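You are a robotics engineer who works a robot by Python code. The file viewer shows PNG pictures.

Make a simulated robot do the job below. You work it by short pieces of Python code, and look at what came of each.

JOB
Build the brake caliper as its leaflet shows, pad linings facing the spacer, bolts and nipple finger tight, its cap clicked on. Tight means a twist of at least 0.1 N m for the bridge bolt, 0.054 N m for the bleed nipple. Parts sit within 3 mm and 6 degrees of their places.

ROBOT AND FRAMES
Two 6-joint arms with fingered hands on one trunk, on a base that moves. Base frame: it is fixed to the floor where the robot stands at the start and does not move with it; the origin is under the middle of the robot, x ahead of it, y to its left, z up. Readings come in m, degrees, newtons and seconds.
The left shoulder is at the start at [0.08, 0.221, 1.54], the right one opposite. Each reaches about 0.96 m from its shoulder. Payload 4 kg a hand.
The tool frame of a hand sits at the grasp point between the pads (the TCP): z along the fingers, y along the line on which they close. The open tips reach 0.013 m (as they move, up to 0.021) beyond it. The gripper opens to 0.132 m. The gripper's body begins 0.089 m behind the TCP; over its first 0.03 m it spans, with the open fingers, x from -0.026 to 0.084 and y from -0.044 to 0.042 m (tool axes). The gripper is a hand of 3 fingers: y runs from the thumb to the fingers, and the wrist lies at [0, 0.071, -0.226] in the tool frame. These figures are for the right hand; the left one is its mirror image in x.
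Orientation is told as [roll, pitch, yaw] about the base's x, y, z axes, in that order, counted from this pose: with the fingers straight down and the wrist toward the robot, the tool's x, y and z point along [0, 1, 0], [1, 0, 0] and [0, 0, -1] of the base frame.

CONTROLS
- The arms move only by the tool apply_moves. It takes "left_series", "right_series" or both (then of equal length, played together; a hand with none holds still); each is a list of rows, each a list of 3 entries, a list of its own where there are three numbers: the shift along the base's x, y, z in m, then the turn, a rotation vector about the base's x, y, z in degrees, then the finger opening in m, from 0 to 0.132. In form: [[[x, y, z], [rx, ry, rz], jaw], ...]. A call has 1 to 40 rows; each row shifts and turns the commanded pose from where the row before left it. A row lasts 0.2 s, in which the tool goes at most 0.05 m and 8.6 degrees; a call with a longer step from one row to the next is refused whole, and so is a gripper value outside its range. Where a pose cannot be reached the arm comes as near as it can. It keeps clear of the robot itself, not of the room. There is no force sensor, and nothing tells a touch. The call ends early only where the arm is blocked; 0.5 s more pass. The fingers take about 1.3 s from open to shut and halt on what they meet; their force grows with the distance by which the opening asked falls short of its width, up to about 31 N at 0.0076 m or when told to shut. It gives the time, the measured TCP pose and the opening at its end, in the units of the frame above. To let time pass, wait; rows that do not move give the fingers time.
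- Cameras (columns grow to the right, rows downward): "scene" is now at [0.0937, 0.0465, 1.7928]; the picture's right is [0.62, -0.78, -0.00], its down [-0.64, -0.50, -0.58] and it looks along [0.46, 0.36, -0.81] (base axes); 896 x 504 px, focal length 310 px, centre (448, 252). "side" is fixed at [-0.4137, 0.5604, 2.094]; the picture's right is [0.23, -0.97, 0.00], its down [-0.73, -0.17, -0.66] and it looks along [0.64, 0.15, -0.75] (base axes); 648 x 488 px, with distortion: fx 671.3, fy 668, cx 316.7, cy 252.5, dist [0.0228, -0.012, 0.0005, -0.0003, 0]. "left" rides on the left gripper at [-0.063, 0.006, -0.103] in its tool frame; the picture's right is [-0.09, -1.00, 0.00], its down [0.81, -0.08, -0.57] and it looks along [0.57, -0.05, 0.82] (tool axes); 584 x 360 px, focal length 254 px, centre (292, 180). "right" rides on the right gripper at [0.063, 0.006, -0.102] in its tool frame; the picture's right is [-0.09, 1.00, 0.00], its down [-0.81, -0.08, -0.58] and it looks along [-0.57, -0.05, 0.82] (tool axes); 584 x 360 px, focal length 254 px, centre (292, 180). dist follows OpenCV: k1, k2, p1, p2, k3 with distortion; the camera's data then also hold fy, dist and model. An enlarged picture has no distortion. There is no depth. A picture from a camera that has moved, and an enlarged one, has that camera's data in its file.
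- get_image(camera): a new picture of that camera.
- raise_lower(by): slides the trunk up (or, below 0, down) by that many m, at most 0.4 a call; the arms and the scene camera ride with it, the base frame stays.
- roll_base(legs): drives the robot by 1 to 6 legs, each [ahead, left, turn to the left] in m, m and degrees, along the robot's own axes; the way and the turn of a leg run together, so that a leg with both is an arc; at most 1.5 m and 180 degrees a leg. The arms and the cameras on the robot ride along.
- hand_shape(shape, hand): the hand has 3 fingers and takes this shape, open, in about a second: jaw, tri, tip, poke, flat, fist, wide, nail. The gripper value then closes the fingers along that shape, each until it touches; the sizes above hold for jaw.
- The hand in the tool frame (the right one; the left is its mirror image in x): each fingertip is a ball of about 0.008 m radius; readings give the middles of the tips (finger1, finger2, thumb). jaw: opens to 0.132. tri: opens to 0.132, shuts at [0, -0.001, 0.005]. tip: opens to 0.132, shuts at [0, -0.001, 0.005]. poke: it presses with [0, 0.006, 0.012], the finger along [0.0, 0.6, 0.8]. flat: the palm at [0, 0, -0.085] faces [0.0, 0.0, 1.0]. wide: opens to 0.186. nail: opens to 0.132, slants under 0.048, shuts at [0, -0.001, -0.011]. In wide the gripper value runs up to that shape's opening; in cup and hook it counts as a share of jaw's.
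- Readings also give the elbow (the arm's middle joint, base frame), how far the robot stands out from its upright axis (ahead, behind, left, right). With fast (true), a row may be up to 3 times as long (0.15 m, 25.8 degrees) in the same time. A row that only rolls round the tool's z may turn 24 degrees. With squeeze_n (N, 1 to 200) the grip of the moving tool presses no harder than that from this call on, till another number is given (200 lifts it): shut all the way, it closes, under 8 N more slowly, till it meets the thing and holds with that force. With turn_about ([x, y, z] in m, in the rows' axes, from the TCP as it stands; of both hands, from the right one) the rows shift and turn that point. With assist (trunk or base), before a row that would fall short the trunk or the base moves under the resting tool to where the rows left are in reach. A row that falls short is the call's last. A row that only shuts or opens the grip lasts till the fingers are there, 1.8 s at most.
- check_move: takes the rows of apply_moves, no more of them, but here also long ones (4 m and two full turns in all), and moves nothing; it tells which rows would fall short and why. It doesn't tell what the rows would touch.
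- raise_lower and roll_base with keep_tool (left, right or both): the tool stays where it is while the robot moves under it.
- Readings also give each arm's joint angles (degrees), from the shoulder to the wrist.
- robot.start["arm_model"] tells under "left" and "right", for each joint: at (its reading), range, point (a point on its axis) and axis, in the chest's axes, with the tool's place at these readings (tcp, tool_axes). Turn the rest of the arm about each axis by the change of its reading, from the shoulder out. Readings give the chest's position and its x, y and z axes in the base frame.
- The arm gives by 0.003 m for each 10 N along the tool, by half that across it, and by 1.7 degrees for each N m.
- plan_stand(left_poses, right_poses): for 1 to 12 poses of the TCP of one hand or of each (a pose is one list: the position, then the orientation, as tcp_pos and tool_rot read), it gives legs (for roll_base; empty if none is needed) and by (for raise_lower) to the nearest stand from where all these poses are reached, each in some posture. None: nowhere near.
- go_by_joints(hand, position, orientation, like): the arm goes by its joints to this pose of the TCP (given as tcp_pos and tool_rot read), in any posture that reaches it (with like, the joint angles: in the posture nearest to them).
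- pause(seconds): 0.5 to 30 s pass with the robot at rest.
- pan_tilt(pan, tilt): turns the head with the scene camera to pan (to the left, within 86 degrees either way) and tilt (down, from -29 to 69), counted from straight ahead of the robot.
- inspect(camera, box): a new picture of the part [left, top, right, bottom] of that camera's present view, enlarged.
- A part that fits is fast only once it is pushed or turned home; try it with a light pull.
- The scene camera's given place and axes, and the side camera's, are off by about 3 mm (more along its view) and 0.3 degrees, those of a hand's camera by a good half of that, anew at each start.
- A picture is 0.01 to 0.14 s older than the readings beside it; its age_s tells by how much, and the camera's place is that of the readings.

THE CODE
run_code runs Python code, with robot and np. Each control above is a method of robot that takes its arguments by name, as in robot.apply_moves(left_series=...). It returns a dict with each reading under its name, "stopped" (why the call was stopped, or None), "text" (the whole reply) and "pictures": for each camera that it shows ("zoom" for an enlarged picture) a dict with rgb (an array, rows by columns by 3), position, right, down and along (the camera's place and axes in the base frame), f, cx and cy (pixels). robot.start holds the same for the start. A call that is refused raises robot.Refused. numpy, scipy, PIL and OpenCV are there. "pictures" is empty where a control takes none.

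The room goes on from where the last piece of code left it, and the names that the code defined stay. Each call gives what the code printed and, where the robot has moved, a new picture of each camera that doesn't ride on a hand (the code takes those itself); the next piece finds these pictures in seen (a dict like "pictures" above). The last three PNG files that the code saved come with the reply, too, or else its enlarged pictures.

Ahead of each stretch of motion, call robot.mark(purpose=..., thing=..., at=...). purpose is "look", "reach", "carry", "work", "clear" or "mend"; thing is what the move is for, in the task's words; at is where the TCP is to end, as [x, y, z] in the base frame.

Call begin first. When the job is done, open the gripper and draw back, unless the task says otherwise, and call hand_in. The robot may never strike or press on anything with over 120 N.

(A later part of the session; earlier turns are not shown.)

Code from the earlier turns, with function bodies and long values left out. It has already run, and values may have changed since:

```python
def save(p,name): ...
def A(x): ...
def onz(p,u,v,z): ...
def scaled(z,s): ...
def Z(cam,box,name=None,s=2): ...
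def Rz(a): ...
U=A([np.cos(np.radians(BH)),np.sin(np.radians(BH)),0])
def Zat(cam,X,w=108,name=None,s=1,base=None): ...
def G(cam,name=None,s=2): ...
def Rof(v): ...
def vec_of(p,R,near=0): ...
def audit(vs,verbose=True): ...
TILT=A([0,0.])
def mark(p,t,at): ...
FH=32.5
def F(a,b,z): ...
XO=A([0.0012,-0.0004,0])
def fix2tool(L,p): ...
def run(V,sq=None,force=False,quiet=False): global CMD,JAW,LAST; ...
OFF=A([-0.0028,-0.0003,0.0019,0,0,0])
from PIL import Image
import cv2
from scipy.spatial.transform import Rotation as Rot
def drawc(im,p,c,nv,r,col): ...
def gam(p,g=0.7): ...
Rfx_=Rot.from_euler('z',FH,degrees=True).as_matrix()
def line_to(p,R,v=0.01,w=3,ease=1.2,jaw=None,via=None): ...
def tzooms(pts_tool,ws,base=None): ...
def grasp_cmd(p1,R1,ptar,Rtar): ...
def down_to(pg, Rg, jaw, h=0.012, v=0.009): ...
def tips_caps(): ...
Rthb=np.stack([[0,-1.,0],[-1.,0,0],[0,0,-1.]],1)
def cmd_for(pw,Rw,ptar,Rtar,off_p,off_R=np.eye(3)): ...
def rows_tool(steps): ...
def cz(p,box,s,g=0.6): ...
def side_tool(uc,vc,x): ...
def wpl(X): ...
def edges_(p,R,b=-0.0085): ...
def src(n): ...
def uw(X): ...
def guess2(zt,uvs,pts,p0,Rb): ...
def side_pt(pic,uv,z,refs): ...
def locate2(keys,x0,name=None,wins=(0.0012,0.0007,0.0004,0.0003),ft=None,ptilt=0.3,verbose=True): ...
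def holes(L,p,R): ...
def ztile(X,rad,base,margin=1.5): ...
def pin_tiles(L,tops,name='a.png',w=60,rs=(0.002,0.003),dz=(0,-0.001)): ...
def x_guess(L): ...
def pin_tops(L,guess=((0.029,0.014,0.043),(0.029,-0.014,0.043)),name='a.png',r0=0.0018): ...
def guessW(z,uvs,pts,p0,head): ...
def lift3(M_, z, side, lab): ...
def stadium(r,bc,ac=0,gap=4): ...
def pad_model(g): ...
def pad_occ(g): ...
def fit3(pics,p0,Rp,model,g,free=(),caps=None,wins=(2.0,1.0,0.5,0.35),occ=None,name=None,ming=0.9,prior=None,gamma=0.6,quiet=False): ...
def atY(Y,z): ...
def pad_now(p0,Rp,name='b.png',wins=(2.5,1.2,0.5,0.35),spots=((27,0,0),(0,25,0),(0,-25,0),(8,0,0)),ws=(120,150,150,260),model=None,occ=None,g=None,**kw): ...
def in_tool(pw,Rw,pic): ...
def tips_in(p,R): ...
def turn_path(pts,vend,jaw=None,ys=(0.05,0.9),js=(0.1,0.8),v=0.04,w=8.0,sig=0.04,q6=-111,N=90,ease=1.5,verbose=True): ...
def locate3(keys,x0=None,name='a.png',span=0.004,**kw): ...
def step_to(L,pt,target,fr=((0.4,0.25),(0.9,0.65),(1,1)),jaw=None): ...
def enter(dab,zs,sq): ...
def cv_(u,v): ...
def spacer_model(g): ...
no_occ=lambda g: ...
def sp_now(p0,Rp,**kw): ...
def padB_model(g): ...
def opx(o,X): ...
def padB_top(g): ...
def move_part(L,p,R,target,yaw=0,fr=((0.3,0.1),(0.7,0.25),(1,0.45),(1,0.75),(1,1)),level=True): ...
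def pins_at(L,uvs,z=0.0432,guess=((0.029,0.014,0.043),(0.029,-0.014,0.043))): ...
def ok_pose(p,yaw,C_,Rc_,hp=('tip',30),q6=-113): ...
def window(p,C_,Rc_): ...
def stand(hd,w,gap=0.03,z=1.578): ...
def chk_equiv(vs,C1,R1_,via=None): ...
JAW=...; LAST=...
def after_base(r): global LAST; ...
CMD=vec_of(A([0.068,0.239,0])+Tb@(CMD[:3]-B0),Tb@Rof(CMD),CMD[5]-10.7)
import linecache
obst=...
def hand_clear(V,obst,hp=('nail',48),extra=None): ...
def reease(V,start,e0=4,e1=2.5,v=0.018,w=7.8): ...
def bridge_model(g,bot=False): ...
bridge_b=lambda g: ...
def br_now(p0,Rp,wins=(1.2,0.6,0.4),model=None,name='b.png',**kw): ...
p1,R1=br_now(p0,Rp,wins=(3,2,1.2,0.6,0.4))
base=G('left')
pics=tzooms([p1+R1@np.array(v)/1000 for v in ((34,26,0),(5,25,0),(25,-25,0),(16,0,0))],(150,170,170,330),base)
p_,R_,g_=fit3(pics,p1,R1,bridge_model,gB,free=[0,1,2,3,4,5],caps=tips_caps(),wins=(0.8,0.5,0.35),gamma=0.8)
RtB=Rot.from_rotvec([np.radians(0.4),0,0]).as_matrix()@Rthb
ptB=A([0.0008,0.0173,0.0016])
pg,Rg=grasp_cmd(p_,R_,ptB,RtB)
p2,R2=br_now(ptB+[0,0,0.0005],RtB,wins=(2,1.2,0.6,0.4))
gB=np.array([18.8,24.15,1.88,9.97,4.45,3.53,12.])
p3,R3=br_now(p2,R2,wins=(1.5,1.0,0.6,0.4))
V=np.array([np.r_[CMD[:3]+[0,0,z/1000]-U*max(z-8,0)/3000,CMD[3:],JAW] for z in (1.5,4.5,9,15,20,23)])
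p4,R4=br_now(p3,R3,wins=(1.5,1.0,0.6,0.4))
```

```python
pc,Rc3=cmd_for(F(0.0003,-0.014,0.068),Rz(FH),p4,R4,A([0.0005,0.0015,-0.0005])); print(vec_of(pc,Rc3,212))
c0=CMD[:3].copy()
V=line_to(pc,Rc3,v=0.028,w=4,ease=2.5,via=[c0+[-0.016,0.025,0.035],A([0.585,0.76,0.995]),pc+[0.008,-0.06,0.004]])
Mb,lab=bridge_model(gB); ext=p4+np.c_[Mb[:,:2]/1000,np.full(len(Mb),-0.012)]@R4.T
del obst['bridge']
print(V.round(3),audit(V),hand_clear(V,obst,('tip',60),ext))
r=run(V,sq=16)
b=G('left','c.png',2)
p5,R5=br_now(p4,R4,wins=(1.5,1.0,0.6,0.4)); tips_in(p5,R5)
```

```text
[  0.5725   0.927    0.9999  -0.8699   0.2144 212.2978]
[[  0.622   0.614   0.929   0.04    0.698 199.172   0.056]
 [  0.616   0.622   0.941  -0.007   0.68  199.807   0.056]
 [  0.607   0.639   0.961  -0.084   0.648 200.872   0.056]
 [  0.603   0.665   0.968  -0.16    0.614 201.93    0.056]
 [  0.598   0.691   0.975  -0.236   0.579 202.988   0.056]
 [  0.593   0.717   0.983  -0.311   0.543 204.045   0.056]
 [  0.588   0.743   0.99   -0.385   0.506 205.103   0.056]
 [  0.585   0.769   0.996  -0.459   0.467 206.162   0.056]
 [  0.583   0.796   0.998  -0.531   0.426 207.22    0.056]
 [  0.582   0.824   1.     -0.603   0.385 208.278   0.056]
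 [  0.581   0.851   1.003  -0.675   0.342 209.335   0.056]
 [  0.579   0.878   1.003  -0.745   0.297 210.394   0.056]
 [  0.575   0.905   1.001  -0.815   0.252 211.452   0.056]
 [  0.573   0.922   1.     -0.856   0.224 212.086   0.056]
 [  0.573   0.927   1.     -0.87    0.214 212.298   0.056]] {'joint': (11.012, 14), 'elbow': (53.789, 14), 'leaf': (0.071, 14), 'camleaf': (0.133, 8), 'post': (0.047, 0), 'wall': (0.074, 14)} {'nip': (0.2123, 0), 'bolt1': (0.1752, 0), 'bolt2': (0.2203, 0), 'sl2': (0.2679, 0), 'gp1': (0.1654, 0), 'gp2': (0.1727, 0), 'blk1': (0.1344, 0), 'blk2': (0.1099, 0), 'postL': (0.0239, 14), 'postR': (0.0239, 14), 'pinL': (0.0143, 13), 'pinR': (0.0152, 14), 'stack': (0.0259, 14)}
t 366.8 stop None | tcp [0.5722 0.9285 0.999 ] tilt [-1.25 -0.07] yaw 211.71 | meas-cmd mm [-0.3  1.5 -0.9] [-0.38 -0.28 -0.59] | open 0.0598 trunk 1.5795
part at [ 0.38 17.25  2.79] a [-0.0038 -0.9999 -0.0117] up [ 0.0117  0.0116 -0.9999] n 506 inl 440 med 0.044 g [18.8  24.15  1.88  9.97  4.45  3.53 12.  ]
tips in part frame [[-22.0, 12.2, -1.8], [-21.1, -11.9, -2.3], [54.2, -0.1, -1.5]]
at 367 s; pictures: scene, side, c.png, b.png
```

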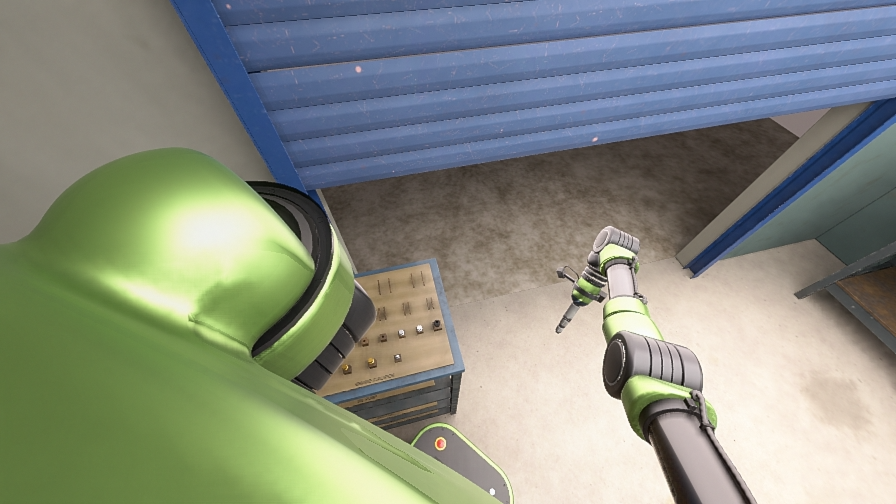

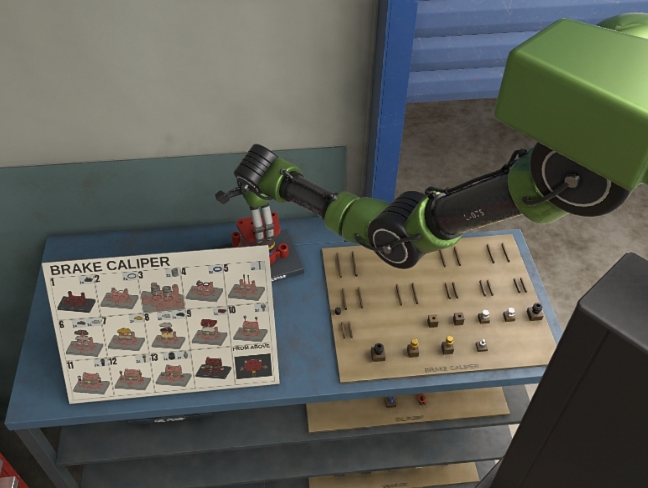

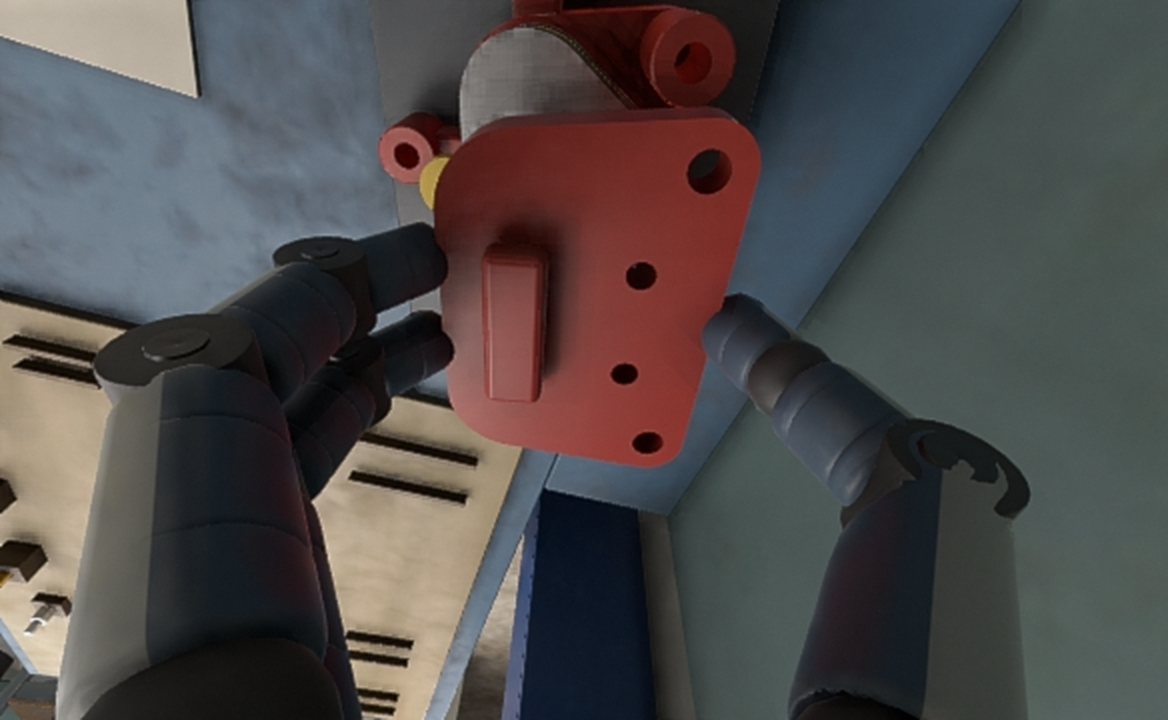

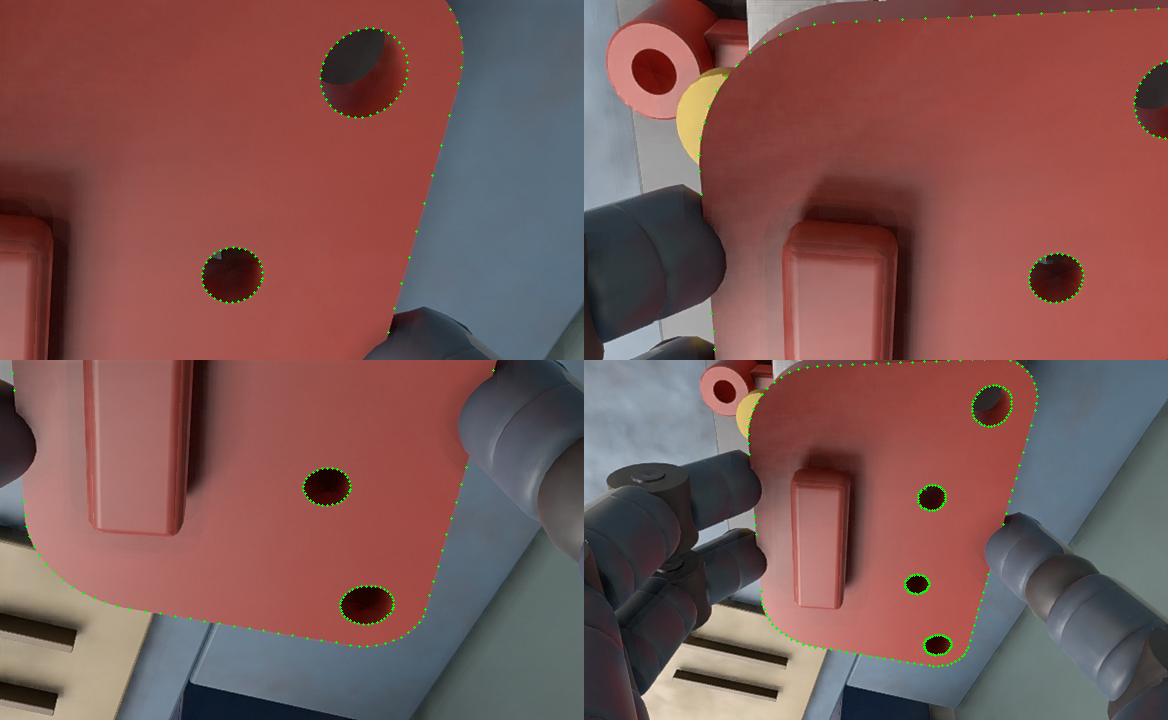

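```python
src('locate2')
L=locate3(['nip','postL','nipO','postLO'],None,name='a.png'); holes(L,p5,R5)
```

```text
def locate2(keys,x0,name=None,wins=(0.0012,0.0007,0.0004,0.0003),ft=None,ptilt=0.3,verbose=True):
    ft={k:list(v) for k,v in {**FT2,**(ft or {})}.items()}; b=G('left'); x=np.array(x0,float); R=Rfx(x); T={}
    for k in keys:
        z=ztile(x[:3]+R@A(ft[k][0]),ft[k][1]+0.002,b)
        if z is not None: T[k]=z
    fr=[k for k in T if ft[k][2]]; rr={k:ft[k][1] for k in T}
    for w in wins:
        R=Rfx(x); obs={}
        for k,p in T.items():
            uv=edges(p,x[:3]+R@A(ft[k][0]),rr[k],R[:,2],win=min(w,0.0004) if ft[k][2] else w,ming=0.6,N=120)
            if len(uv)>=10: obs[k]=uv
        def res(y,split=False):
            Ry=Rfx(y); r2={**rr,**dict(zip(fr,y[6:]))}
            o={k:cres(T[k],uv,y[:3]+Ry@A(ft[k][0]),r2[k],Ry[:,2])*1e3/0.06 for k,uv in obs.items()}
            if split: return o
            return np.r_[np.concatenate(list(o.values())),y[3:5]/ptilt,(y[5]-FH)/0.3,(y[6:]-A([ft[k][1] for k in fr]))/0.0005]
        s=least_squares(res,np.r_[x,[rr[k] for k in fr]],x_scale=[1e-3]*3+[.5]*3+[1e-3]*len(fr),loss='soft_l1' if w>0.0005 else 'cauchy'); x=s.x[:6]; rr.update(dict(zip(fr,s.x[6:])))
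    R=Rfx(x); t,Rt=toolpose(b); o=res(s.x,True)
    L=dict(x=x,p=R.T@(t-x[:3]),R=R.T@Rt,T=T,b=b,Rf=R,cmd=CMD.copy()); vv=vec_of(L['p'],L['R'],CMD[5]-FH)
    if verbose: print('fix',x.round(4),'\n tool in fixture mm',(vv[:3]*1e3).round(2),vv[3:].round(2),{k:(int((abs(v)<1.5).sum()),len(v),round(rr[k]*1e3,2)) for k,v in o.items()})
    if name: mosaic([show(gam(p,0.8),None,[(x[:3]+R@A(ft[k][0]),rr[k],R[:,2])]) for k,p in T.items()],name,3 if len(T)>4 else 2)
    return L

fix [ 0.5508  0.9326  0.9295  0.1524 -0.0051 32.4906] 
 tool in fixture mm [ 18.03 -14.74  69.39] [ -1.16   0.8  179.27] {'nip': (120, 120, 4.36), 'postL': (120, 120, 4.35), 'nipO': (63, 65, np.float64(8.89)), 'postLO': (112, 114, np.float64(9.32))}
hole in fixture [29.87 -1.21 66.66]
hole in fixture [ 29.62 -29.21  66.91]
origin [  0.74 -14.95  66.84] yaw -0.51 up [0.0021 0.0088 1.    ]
at 367 s; pictures: a.png
```

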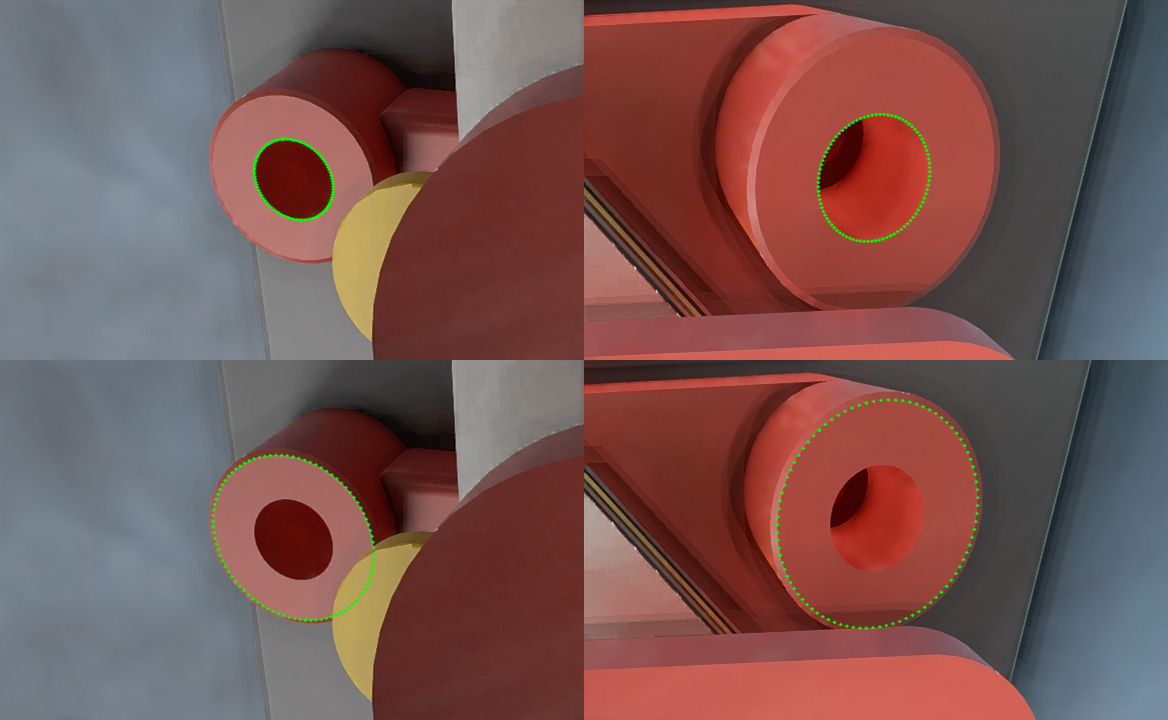

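```python
V=move_part(L,p5,R5,[0.0004,-0.0004,0.0578],yaw=-0.3,fr=((0.25,0.1),(0.65,0.35),(0.92,0.7),(1,0.92),(1,1)))
r=run(V,sq=16)
b=G('left','c.png',2)
p5,R5=br_now(p5,R5,wins=(1.0,0.6,0.4),name=None); tips_in(p5,R5)
L1=L; xg=x_guess(L)
try:
    L=locate3(['nip','earL','nipO','earLO'],xg,name='a.png'); holes(L,p5,R5)
except Exception as e: print(e)
zz=tzooms([p5+R5@A([0.039,0.038,-0.006])],[110])[0]; save(scaled(gam(zz,0.7),2),'b.png')
```

```text
shift [-8.14 12.12 -9.  ] turn [0.49 0.17 0.21]
t 368.0 stop None | tcp [0.5645 0.9415 0.9908] tilt [-0.77  0.1 ] yaw 212.2 | meas-cmd mm [ 0.1  2.4 -0.1] [-0.39 -0.28 -0.31] | open 0.0598 trunk 1.5795
part at [ 0.36 17.25  2.71] a [-0.0038 -0.9999 -0.0101] up [ 0.0123  0.0101 -0.9999] n 506 inl 446 med 0.041 g [18.8  24.15  1.88  9.97  4.45  3.53 12.  ]
tips in part frame [[-22.0, 12.2, -1.9], [-21.1, -11.9, -2.4], [54.2, -0.2, -1.5]]
fix [ 0.5496  0.9313  0.9293  0.0512  0.1935 32.2576] 
 tool in fixture mm [17.5   0.1  60.98] [ -0.69   0.48 179.87] {'nip': (120, 120, 4.36), 'earL': (56, 57, 7.35), 'nipO': (63, 85, np.float64(8.9)), 'earLO': (50, 50, np.float64(11.35))}
hole in fixture [29.2  13.8  58.47]
hole in fixture [ 29.25 -14.2   58.47]
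origin [ 0.23 -0.25 58.42] yaw 0.09 up [-0.0017 -0.0002  1.    ]
at 368 s; pictures: scene, side, c.png, a.png, b.png
```

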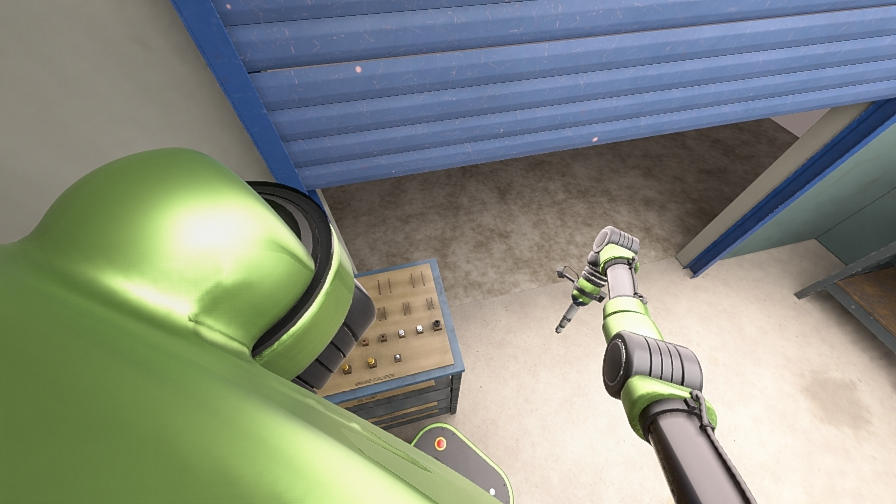

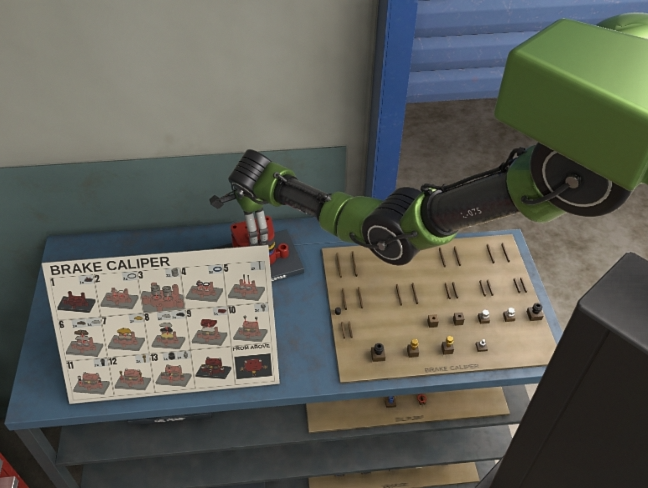

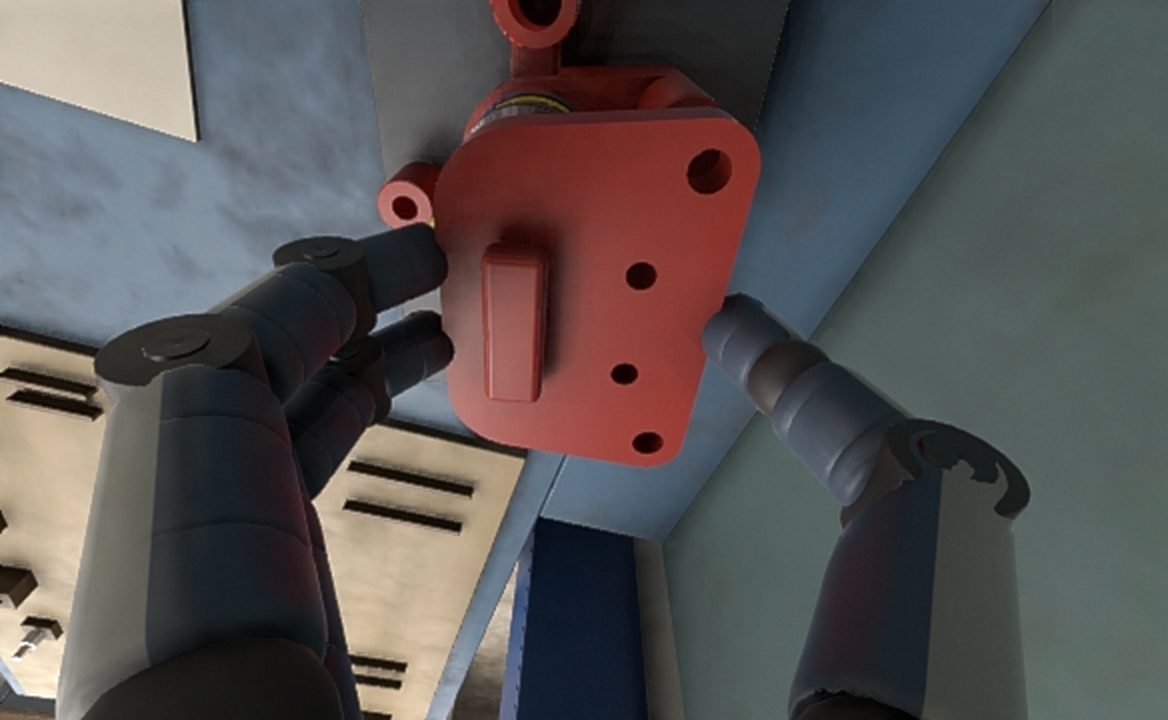

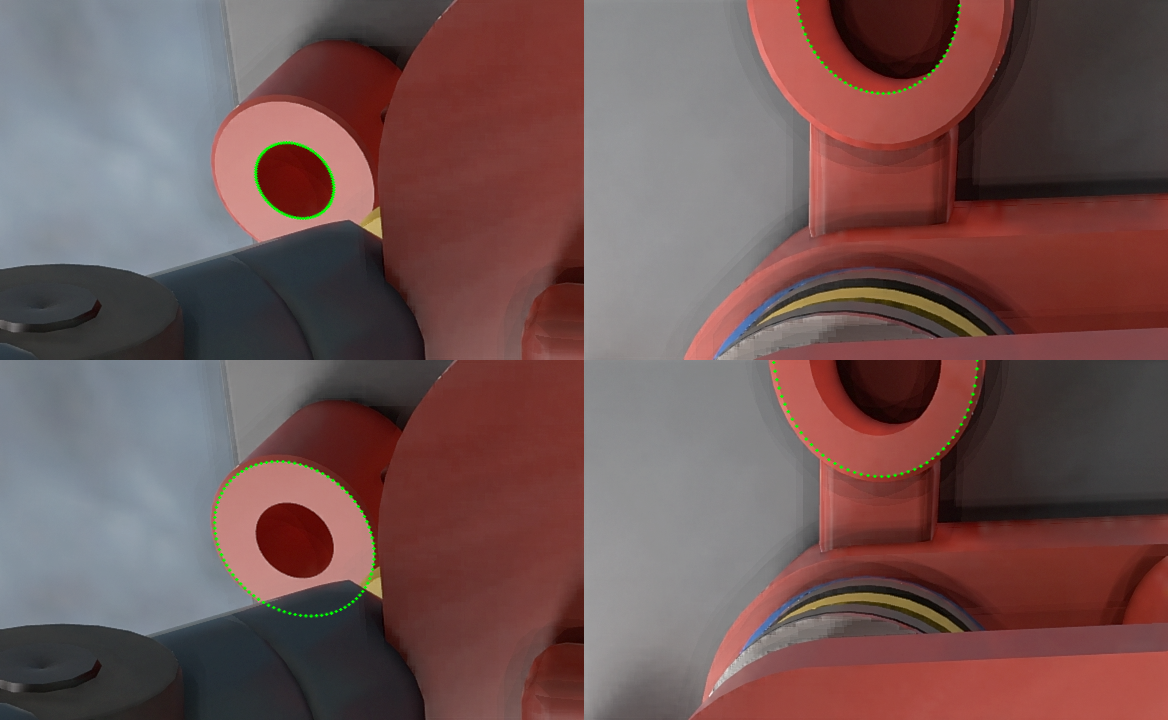

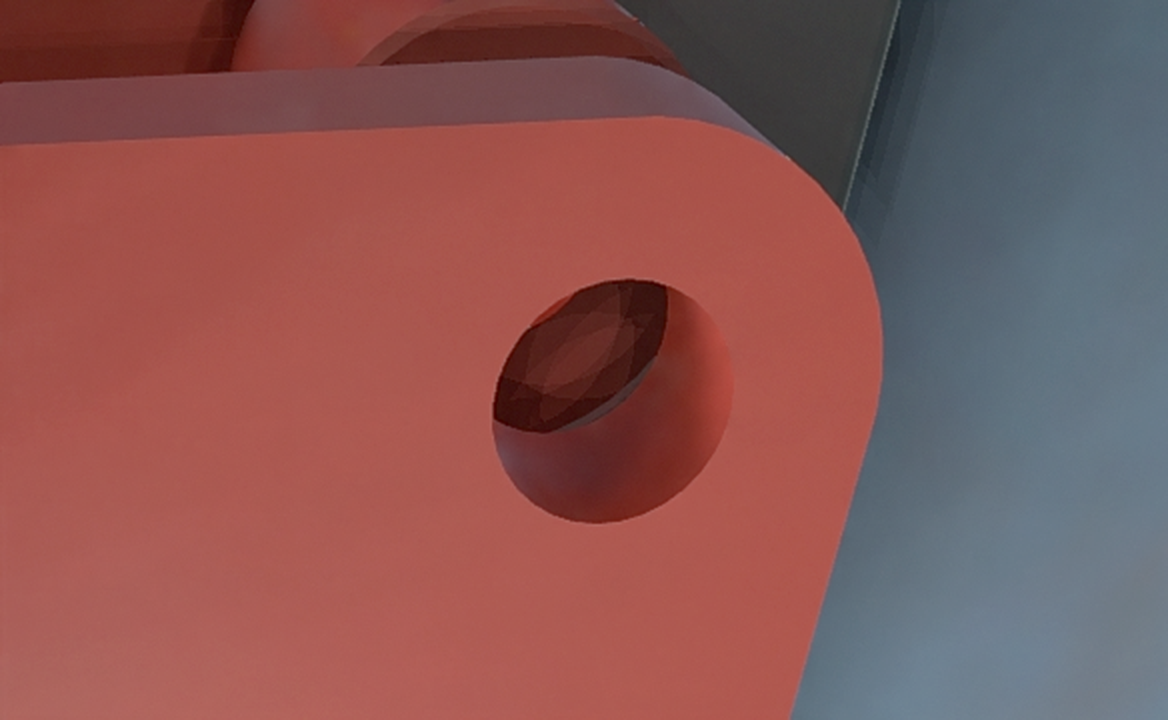

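```python
r=enter((0.1,-0.25),[1.0,2.2,3.3,4.4,5.6,7.2,9.0],16)
p5,R5=br_now(p5,R5,wins=(1.5,1.0,0.6,0.4),name=None); tips_in(p5,R5)
L=locate3(['nip','earL','earLO'],x_guess(L),name='a.png'); holes(L,p5,R5)
zz=tzooms([p5+R5@A([0.035,0.028,-0.003])],[150])[0]; save(scaled(gam(zz,0.7),2),'b.png')
```

```text
t 369.7 stop None | tcp [0.5633 0.9401 0.9805] tilt [-0.77  0.1 ] yaw 212.2 | meas-cmd mm [-1.3  1.1 -1.4] [-0.39 -0.28 -0.31] | open 0.0598 trunk 1.5795
part at [ 0.36 17.25  2.71] a [-0.0039 -0.9999 -0.0103] up [ 0.0125  0.0102 -0.9999] n 508 inl 450 med 0.044 g [18.8  24.15  1.88  9.97  4.45  3.53 12.  ]
tips in part frame [[-22.0, 12.2, -1.9], [-21.1, -11.9, -2.4], [54.2, -0.2, -1.5]]
fix [ 0.5493  0.9319  0.9294  0.064  -0.1191 32.3624] 
 tool in fixture mm [17.4   0.01 50.81] [ -0.61   0.68 179.85] {'nip': (86, 90, 4.36), 'earL': (56, 57, 7.35), 'earLO': (55, 55, np.float64(11.33))}
hole in fixture [29.1  13.71 48.28]
hole in fixture [ 29.14 -14.29  48.23]
origin [ 0.12 -0.33 48.31] yaw 0.08 up [ 0.0016 -0.0018  1.    ]
at 370 s; pictures: scene, side, a.png, b.png
```

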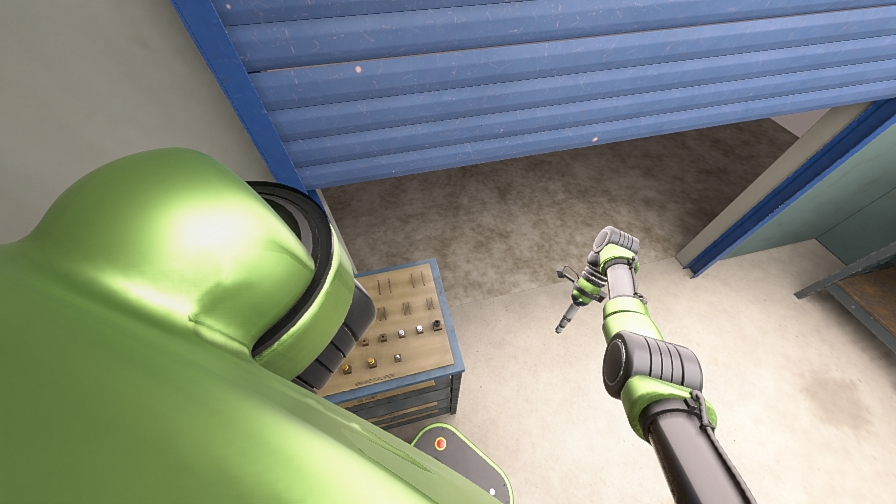

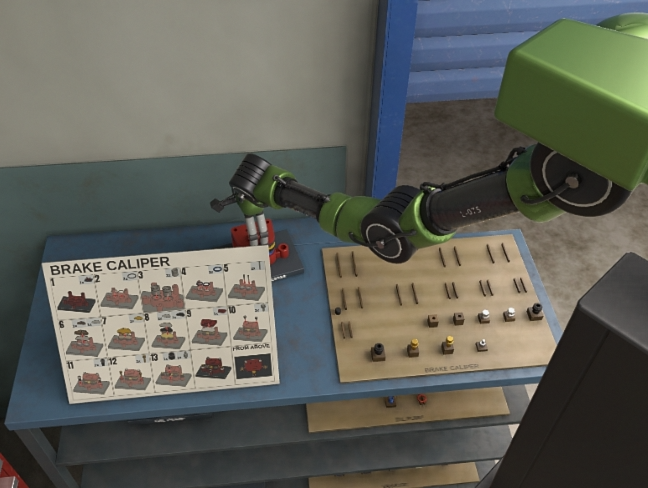

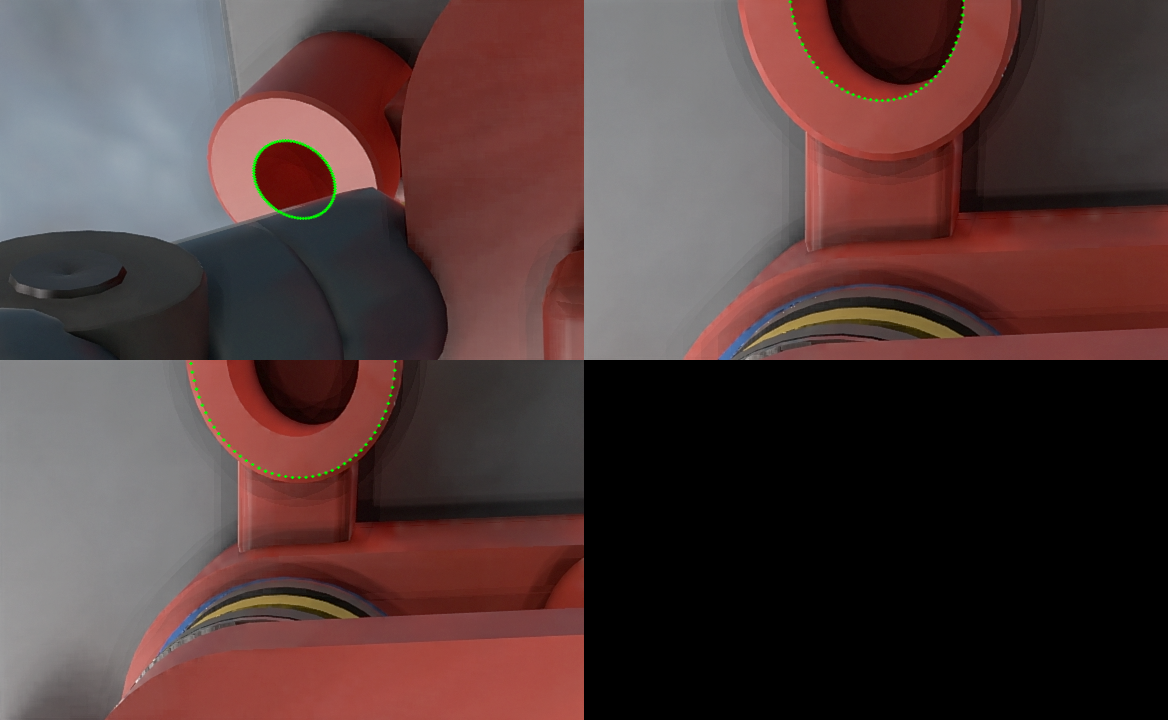

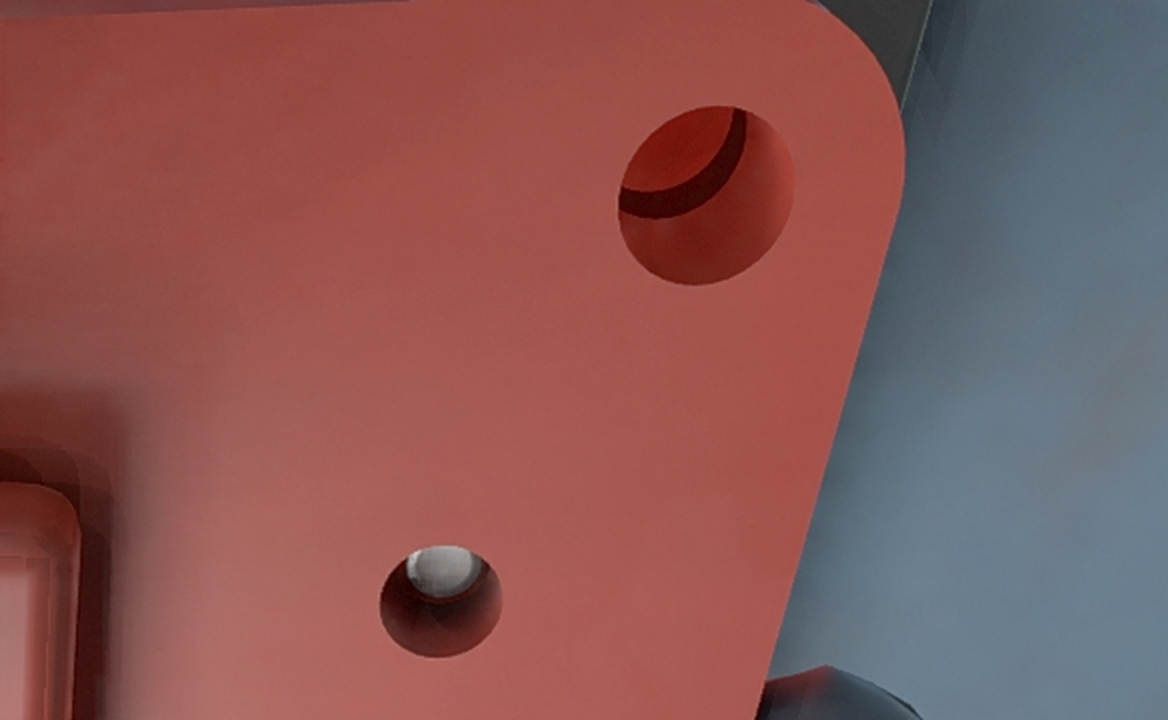

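```python
r=enter((-0.1,0.3),[1.0,2.0,2.7,3.0],16)
p5,R5=br_now(p5,R5,wins=(1.5,1.0,0.6,0.4),name=None); tips_in(p5,R5)
L=locate3(['nip','earL','earLO'],x_guess(L),name=None); holes(L,p5,R5)
c=p5+R5@A([0.039,0.038,-0.006]); zz=tzooms([c],[50])[0]; im=gam(zz,0.7)['rgb'].copy()
drawc(im,zz,p5+R5@A([0.039,0.038,-0.012]),R5[:,2],0.00445,(0,255,0)); drawc(im,zz,p5+R5@A([0.039,0.038,0]),R5[:,2],0.00445,(0,255,0))
Image.fromarray(cv2.resize(im,None,fx=2,fy=2)).save('b.png')
```

```text
t 370.7 stop None | tcp [0.5635 0.942  0.9787] tilt [-0.77  0.1 ] yaw 212.2 | meas-cmd mm [-0.9  2.8 -0.2] [-0.39 -0.28 -0.31] | open 0.0598 trunk 1.5795
part at [ 0.36 17.25  2.73] a [-0.0038 -0.9999 -0.0102] up [ 0.0124  0.0102 -0.9999] n 494 inl 429 med 0.045 g [18.8  24.15  1.88  9.97  4.45  3.53 12.  ]
tips in part frame [[-22.0, 12.2, -1.9], [-21.1, -11.9, -2.4], [54.2, -0.2, -1.5]]
fix [ 0.5503  0.9329  0.9302 -0.0258 -0.0489 32.3578] 
 tool in fixture mm [17.55  0.06 48.11] [ -0.55   0.66 179.87] {'nip': (79, 86, 4.36), 'earL': (57, 58, 7.35), 'earLO': (54, 54, np.float64(11.34))}
hole in fixture [29.24 13.76 45.58]
hole in fixture [ 29.29 -14.24  45.51]
origin [ 0.27 -0.29 45.58] yaw 0.09 up [ 0.0014 -0.0028  1.    ]
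at 371 s; pictures: scene, side, b.png
```

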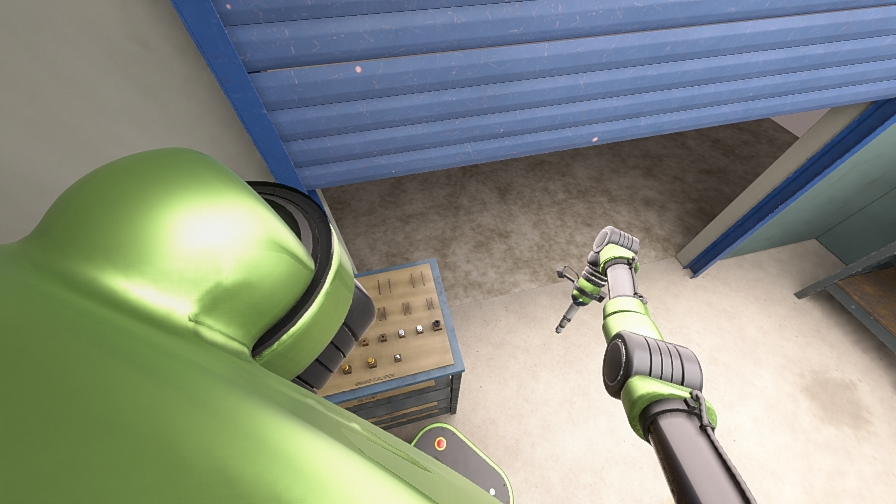

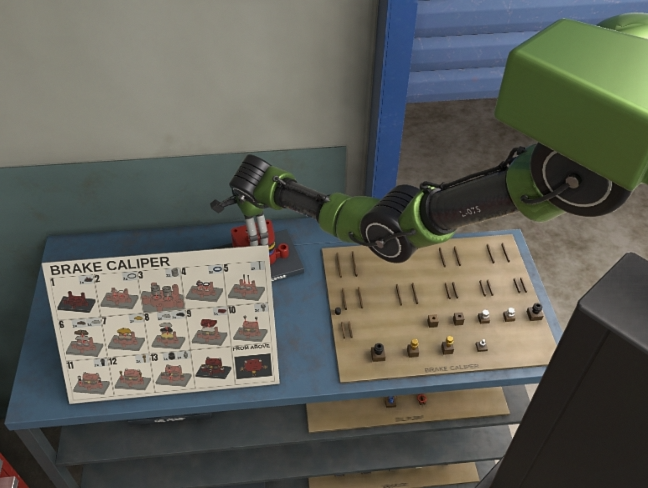

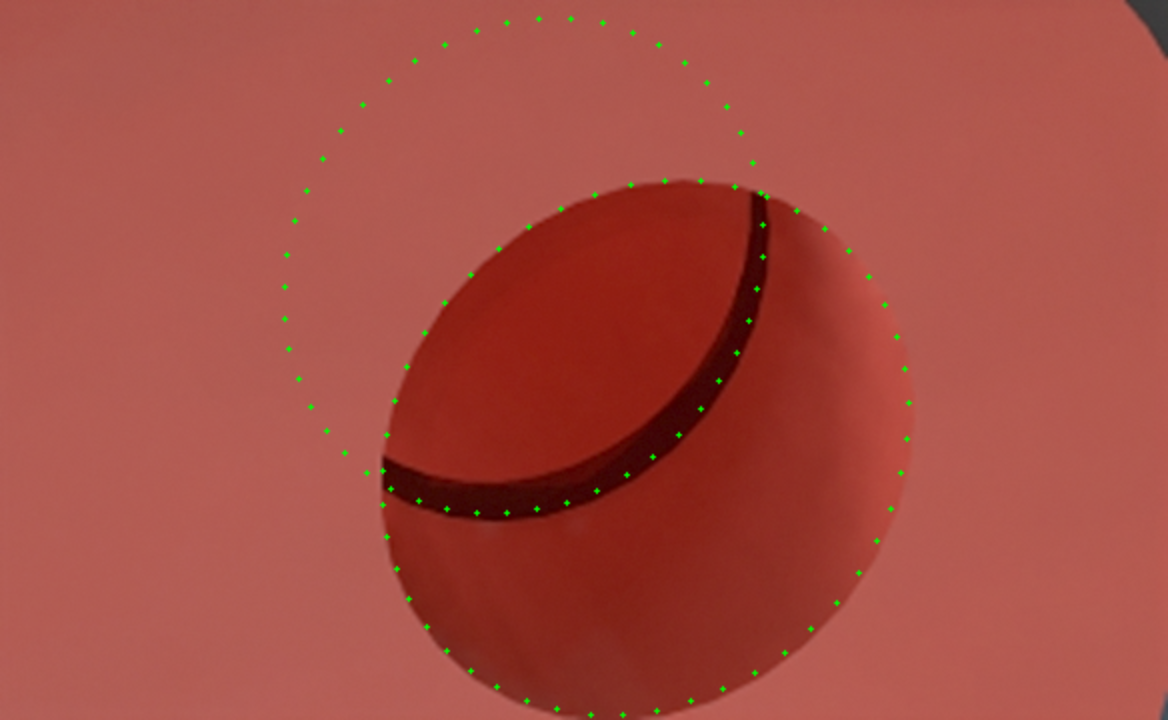

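```python
dl=Rfx_@A([-0.00015,0.0005,0]); c=CMD.copy(); c[:3]+=dl
r=run(np.array([np.r_[c+[0,0,-z/1000,0,0,0],JAW] for z in (0.1,0.5)]),sq=16)
mark('clear','bridge',CMD[:3]+[0,0,0.04]); c=CMD.copy()
V=np.array([np.r_[c+[0,0,z/1000,0,0,0],j] for z,j in ((0,0.060),(0,0.0635),(0,0.067),(0,0.071),(1,0.078),(8,0.08),(20,0.08),(32,0.08),(38,0.08))])
r=run(V,sq=16)
b=G('left','c.png',2)
L=locate3(['nip','earL','nipO','earLO'],x_guess(L),name=None)
p6,R6=br_now(fix2tool(L,[0,0,0.0452]),L['R'].T,wins=(1.5,1.0,0.6,0.4),name='a.png'); holes(L,p6,R6)
c=p6+R6@A([0.039,0.038,-0.006]); zz=tzooms([c],[40])[0]; im=gam(zz,0.7)['rgb'].copy(); Image.fromarray(cv2.resize(im,None,fx=1.5,fy=1.5)).save('b.png')
```

```text
t 371.1 stop None | tcp [0.5634 0.942  0.9785] tilt [-0.77  0.1 ] yaw 212.2 | meas-cmd mm [-0.6  2.5  0.1] [-0.39 -0.28 -0.31] | open 0.0598 trunk 1.5795
t 373.6 stop None | tcp [0.5645 0.9413 1.0155] tilt [-0.64  0.07] yaw 212.2 | meas-cmd mm [ 0.5  1.8 -0.9] [-0.25 -0.31 -0.31] | open 0.0782 trunk 1.5795
fix [ 0.5485  0.9304  0.9297 -0.1799  0.3132 32.3339] 
 tool in fixture mm [17.71  0.07 85.62] [ -0.51   0.23 179.87] {'nip': (120, 120, 4.36), 'earL': (55, 56, 7.35), 'nipO': (67, 89, np.float64(8.9)), 'earLO': (58, 58, np.float64(11.36))}
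part at [-0.4  17.44 41.16] a [-0.0036 -0.9997 -0.0241] up [ 0.0101  0.0241 -0.9997] n 615 inl 538 med 0.041 g [18.8  24.15  1.88  9.97  4.45  3.53 12.  ]
hole in fixture [29.07 14.19 45.12]
hole in fixture [ 29.11 -13.81  45.09]
origin [ 0.1   0.14 44.52] yaw 0.09 up [-0.0201 -0.0011  0.9998]
at 374 s; pictures: scene, side, c.png, a.png, b.png
```

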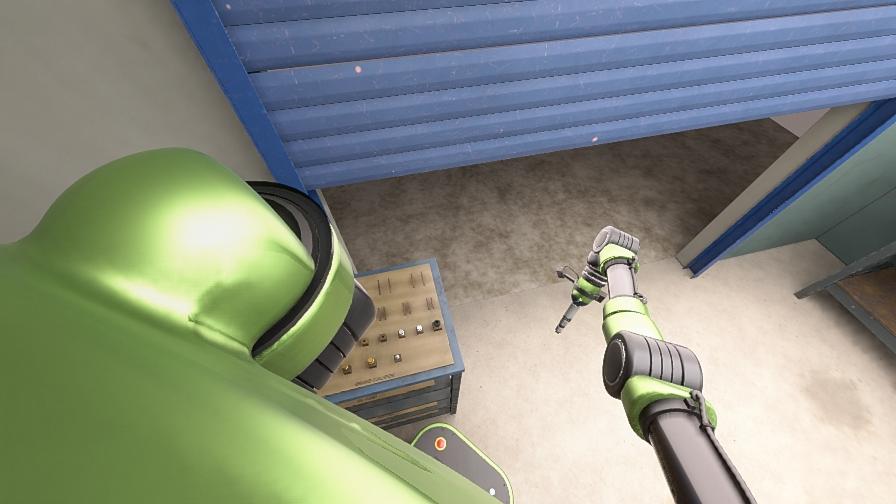

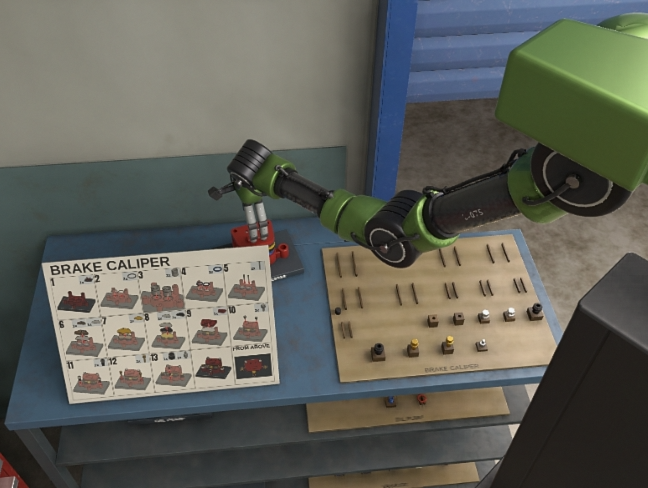

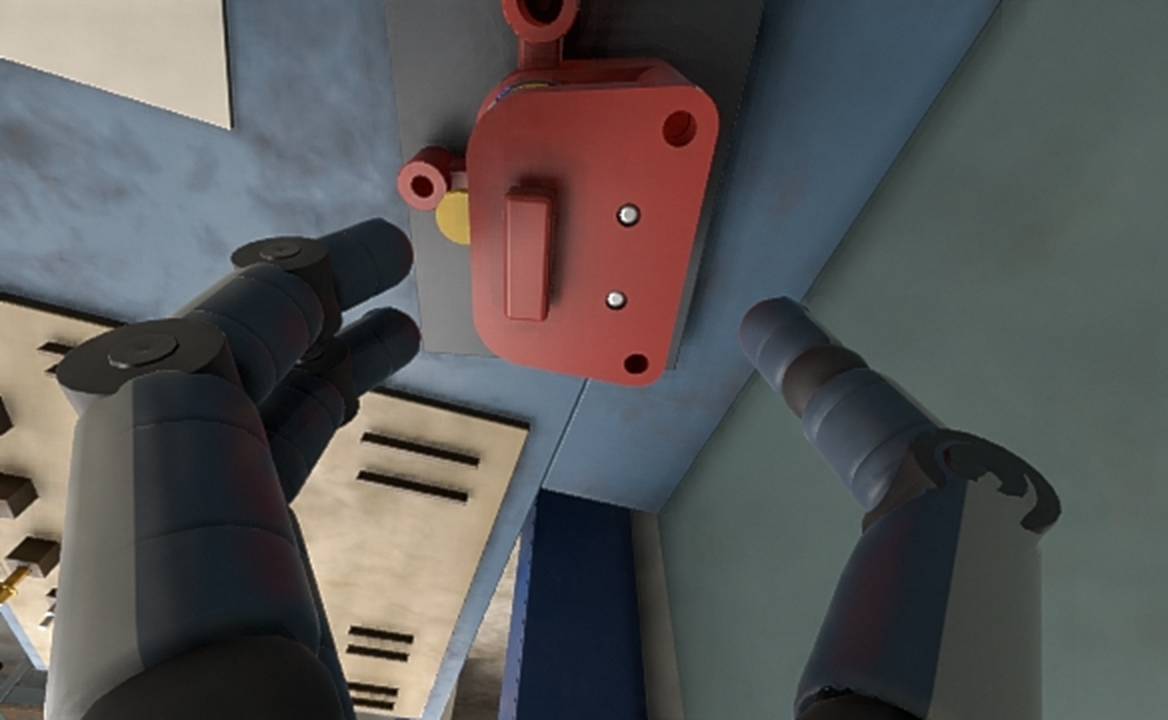

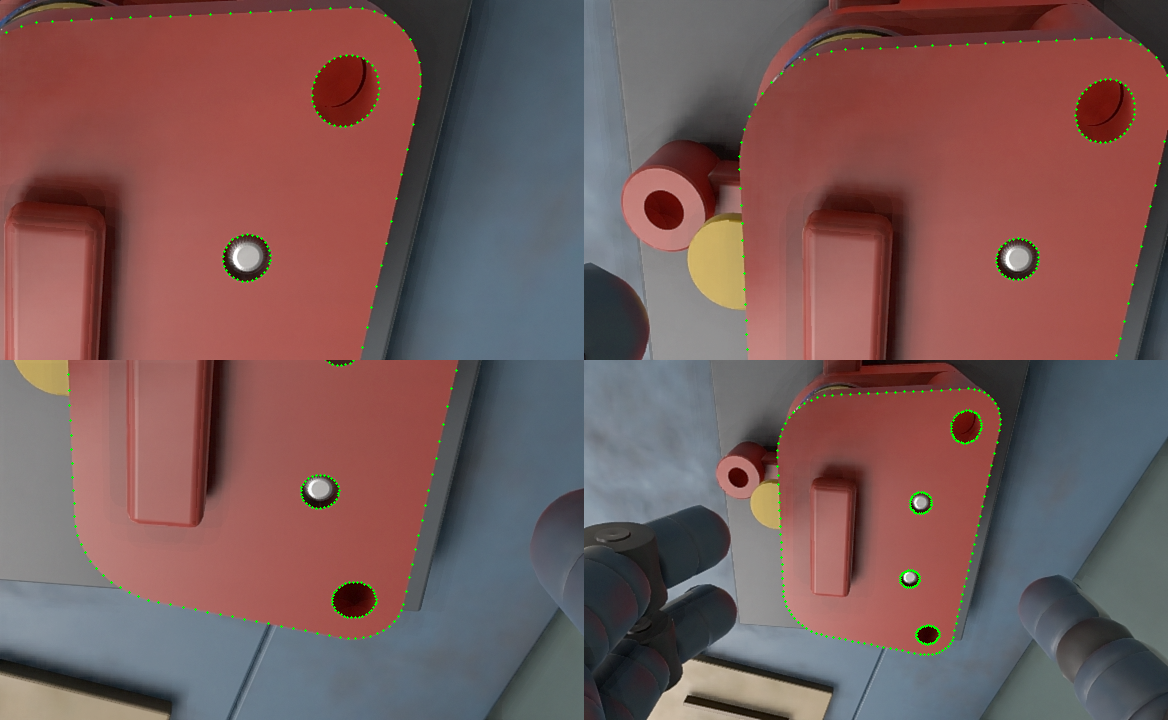

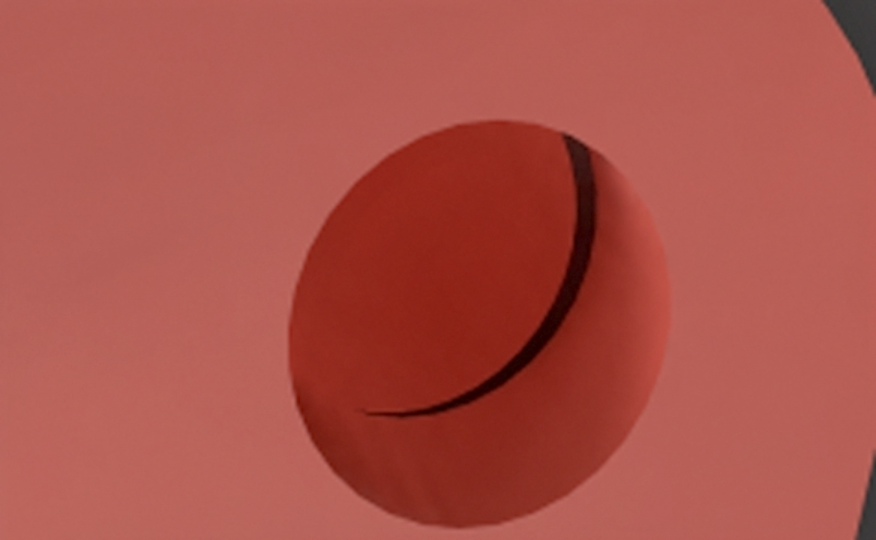

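```python
allc=sorted([int(k[4:]) for k in linecache.cache if str(k).startswith('code') and k[4:].isdigit()])
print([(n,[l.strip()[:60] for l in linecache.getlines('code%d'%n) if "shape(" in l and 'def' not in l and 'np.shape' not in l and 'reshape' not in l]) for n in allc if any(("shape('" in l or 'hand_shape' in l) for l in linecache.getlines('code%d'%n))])
print(XO,OFF,TILT)
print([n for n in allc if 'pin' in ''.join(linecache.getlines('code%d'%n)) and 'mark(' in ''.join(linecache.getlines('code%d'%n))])
```

```text
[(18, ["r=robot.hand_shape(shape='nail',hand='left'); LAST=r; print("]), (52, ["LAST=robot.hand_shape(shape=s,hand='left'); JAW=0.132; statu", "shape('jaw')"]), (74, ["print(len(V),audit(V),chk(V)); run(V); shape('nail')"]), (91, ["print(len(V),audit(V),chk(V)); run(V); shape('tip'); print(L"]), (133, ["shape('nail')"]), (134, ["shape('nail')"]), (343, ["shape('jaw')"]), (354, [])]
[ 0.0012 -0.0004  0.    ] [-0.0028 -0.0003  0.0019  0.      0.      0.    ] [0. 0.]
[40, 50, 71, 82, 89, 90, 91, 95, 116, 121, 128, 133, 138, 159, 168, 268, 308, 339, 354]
at 374 s; pictures: none, as the robot has not moved
```

```python
b2=scaled(b,2)
for uv in [(998,5),(900,160),(810,300),(700,462),(662,510)]:
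    X=onz(b2,uv[0],uv[1],0.8805); print('wall foot',uw(X))
print('postL',uw(L['x'][:3]+L['Rf']@A([0.039,0.038,0.045])),'postR',uw(L['x'][:3]+L['Rf']@A([0.039,-0.038,0.045])))
zb=Zat('side',A([0.515,0.38,0.92]),70,'a.png',1.6)
zc=Zat('side',CMD[:3]+Rof(CMD)@A([-0.04,0.01,-0.11]),108,'b.png',1.6)
z10=Z('side',[245,300,285,330],'c.png',1.2)
```

```text
wall foot [963.7 817.5 880.5]
wall foot [966.1 758.6 880.5]
wall foot [968.3 684.7 880.5]
wall foot [968.4 555.3 880.5]
wall foot [964.8 501.2 880.5]
postL [847.8 750.9 974.5] postR [865.6 677.  974.4]
at 374 s; pictures: a.png, b.png, c.png
```

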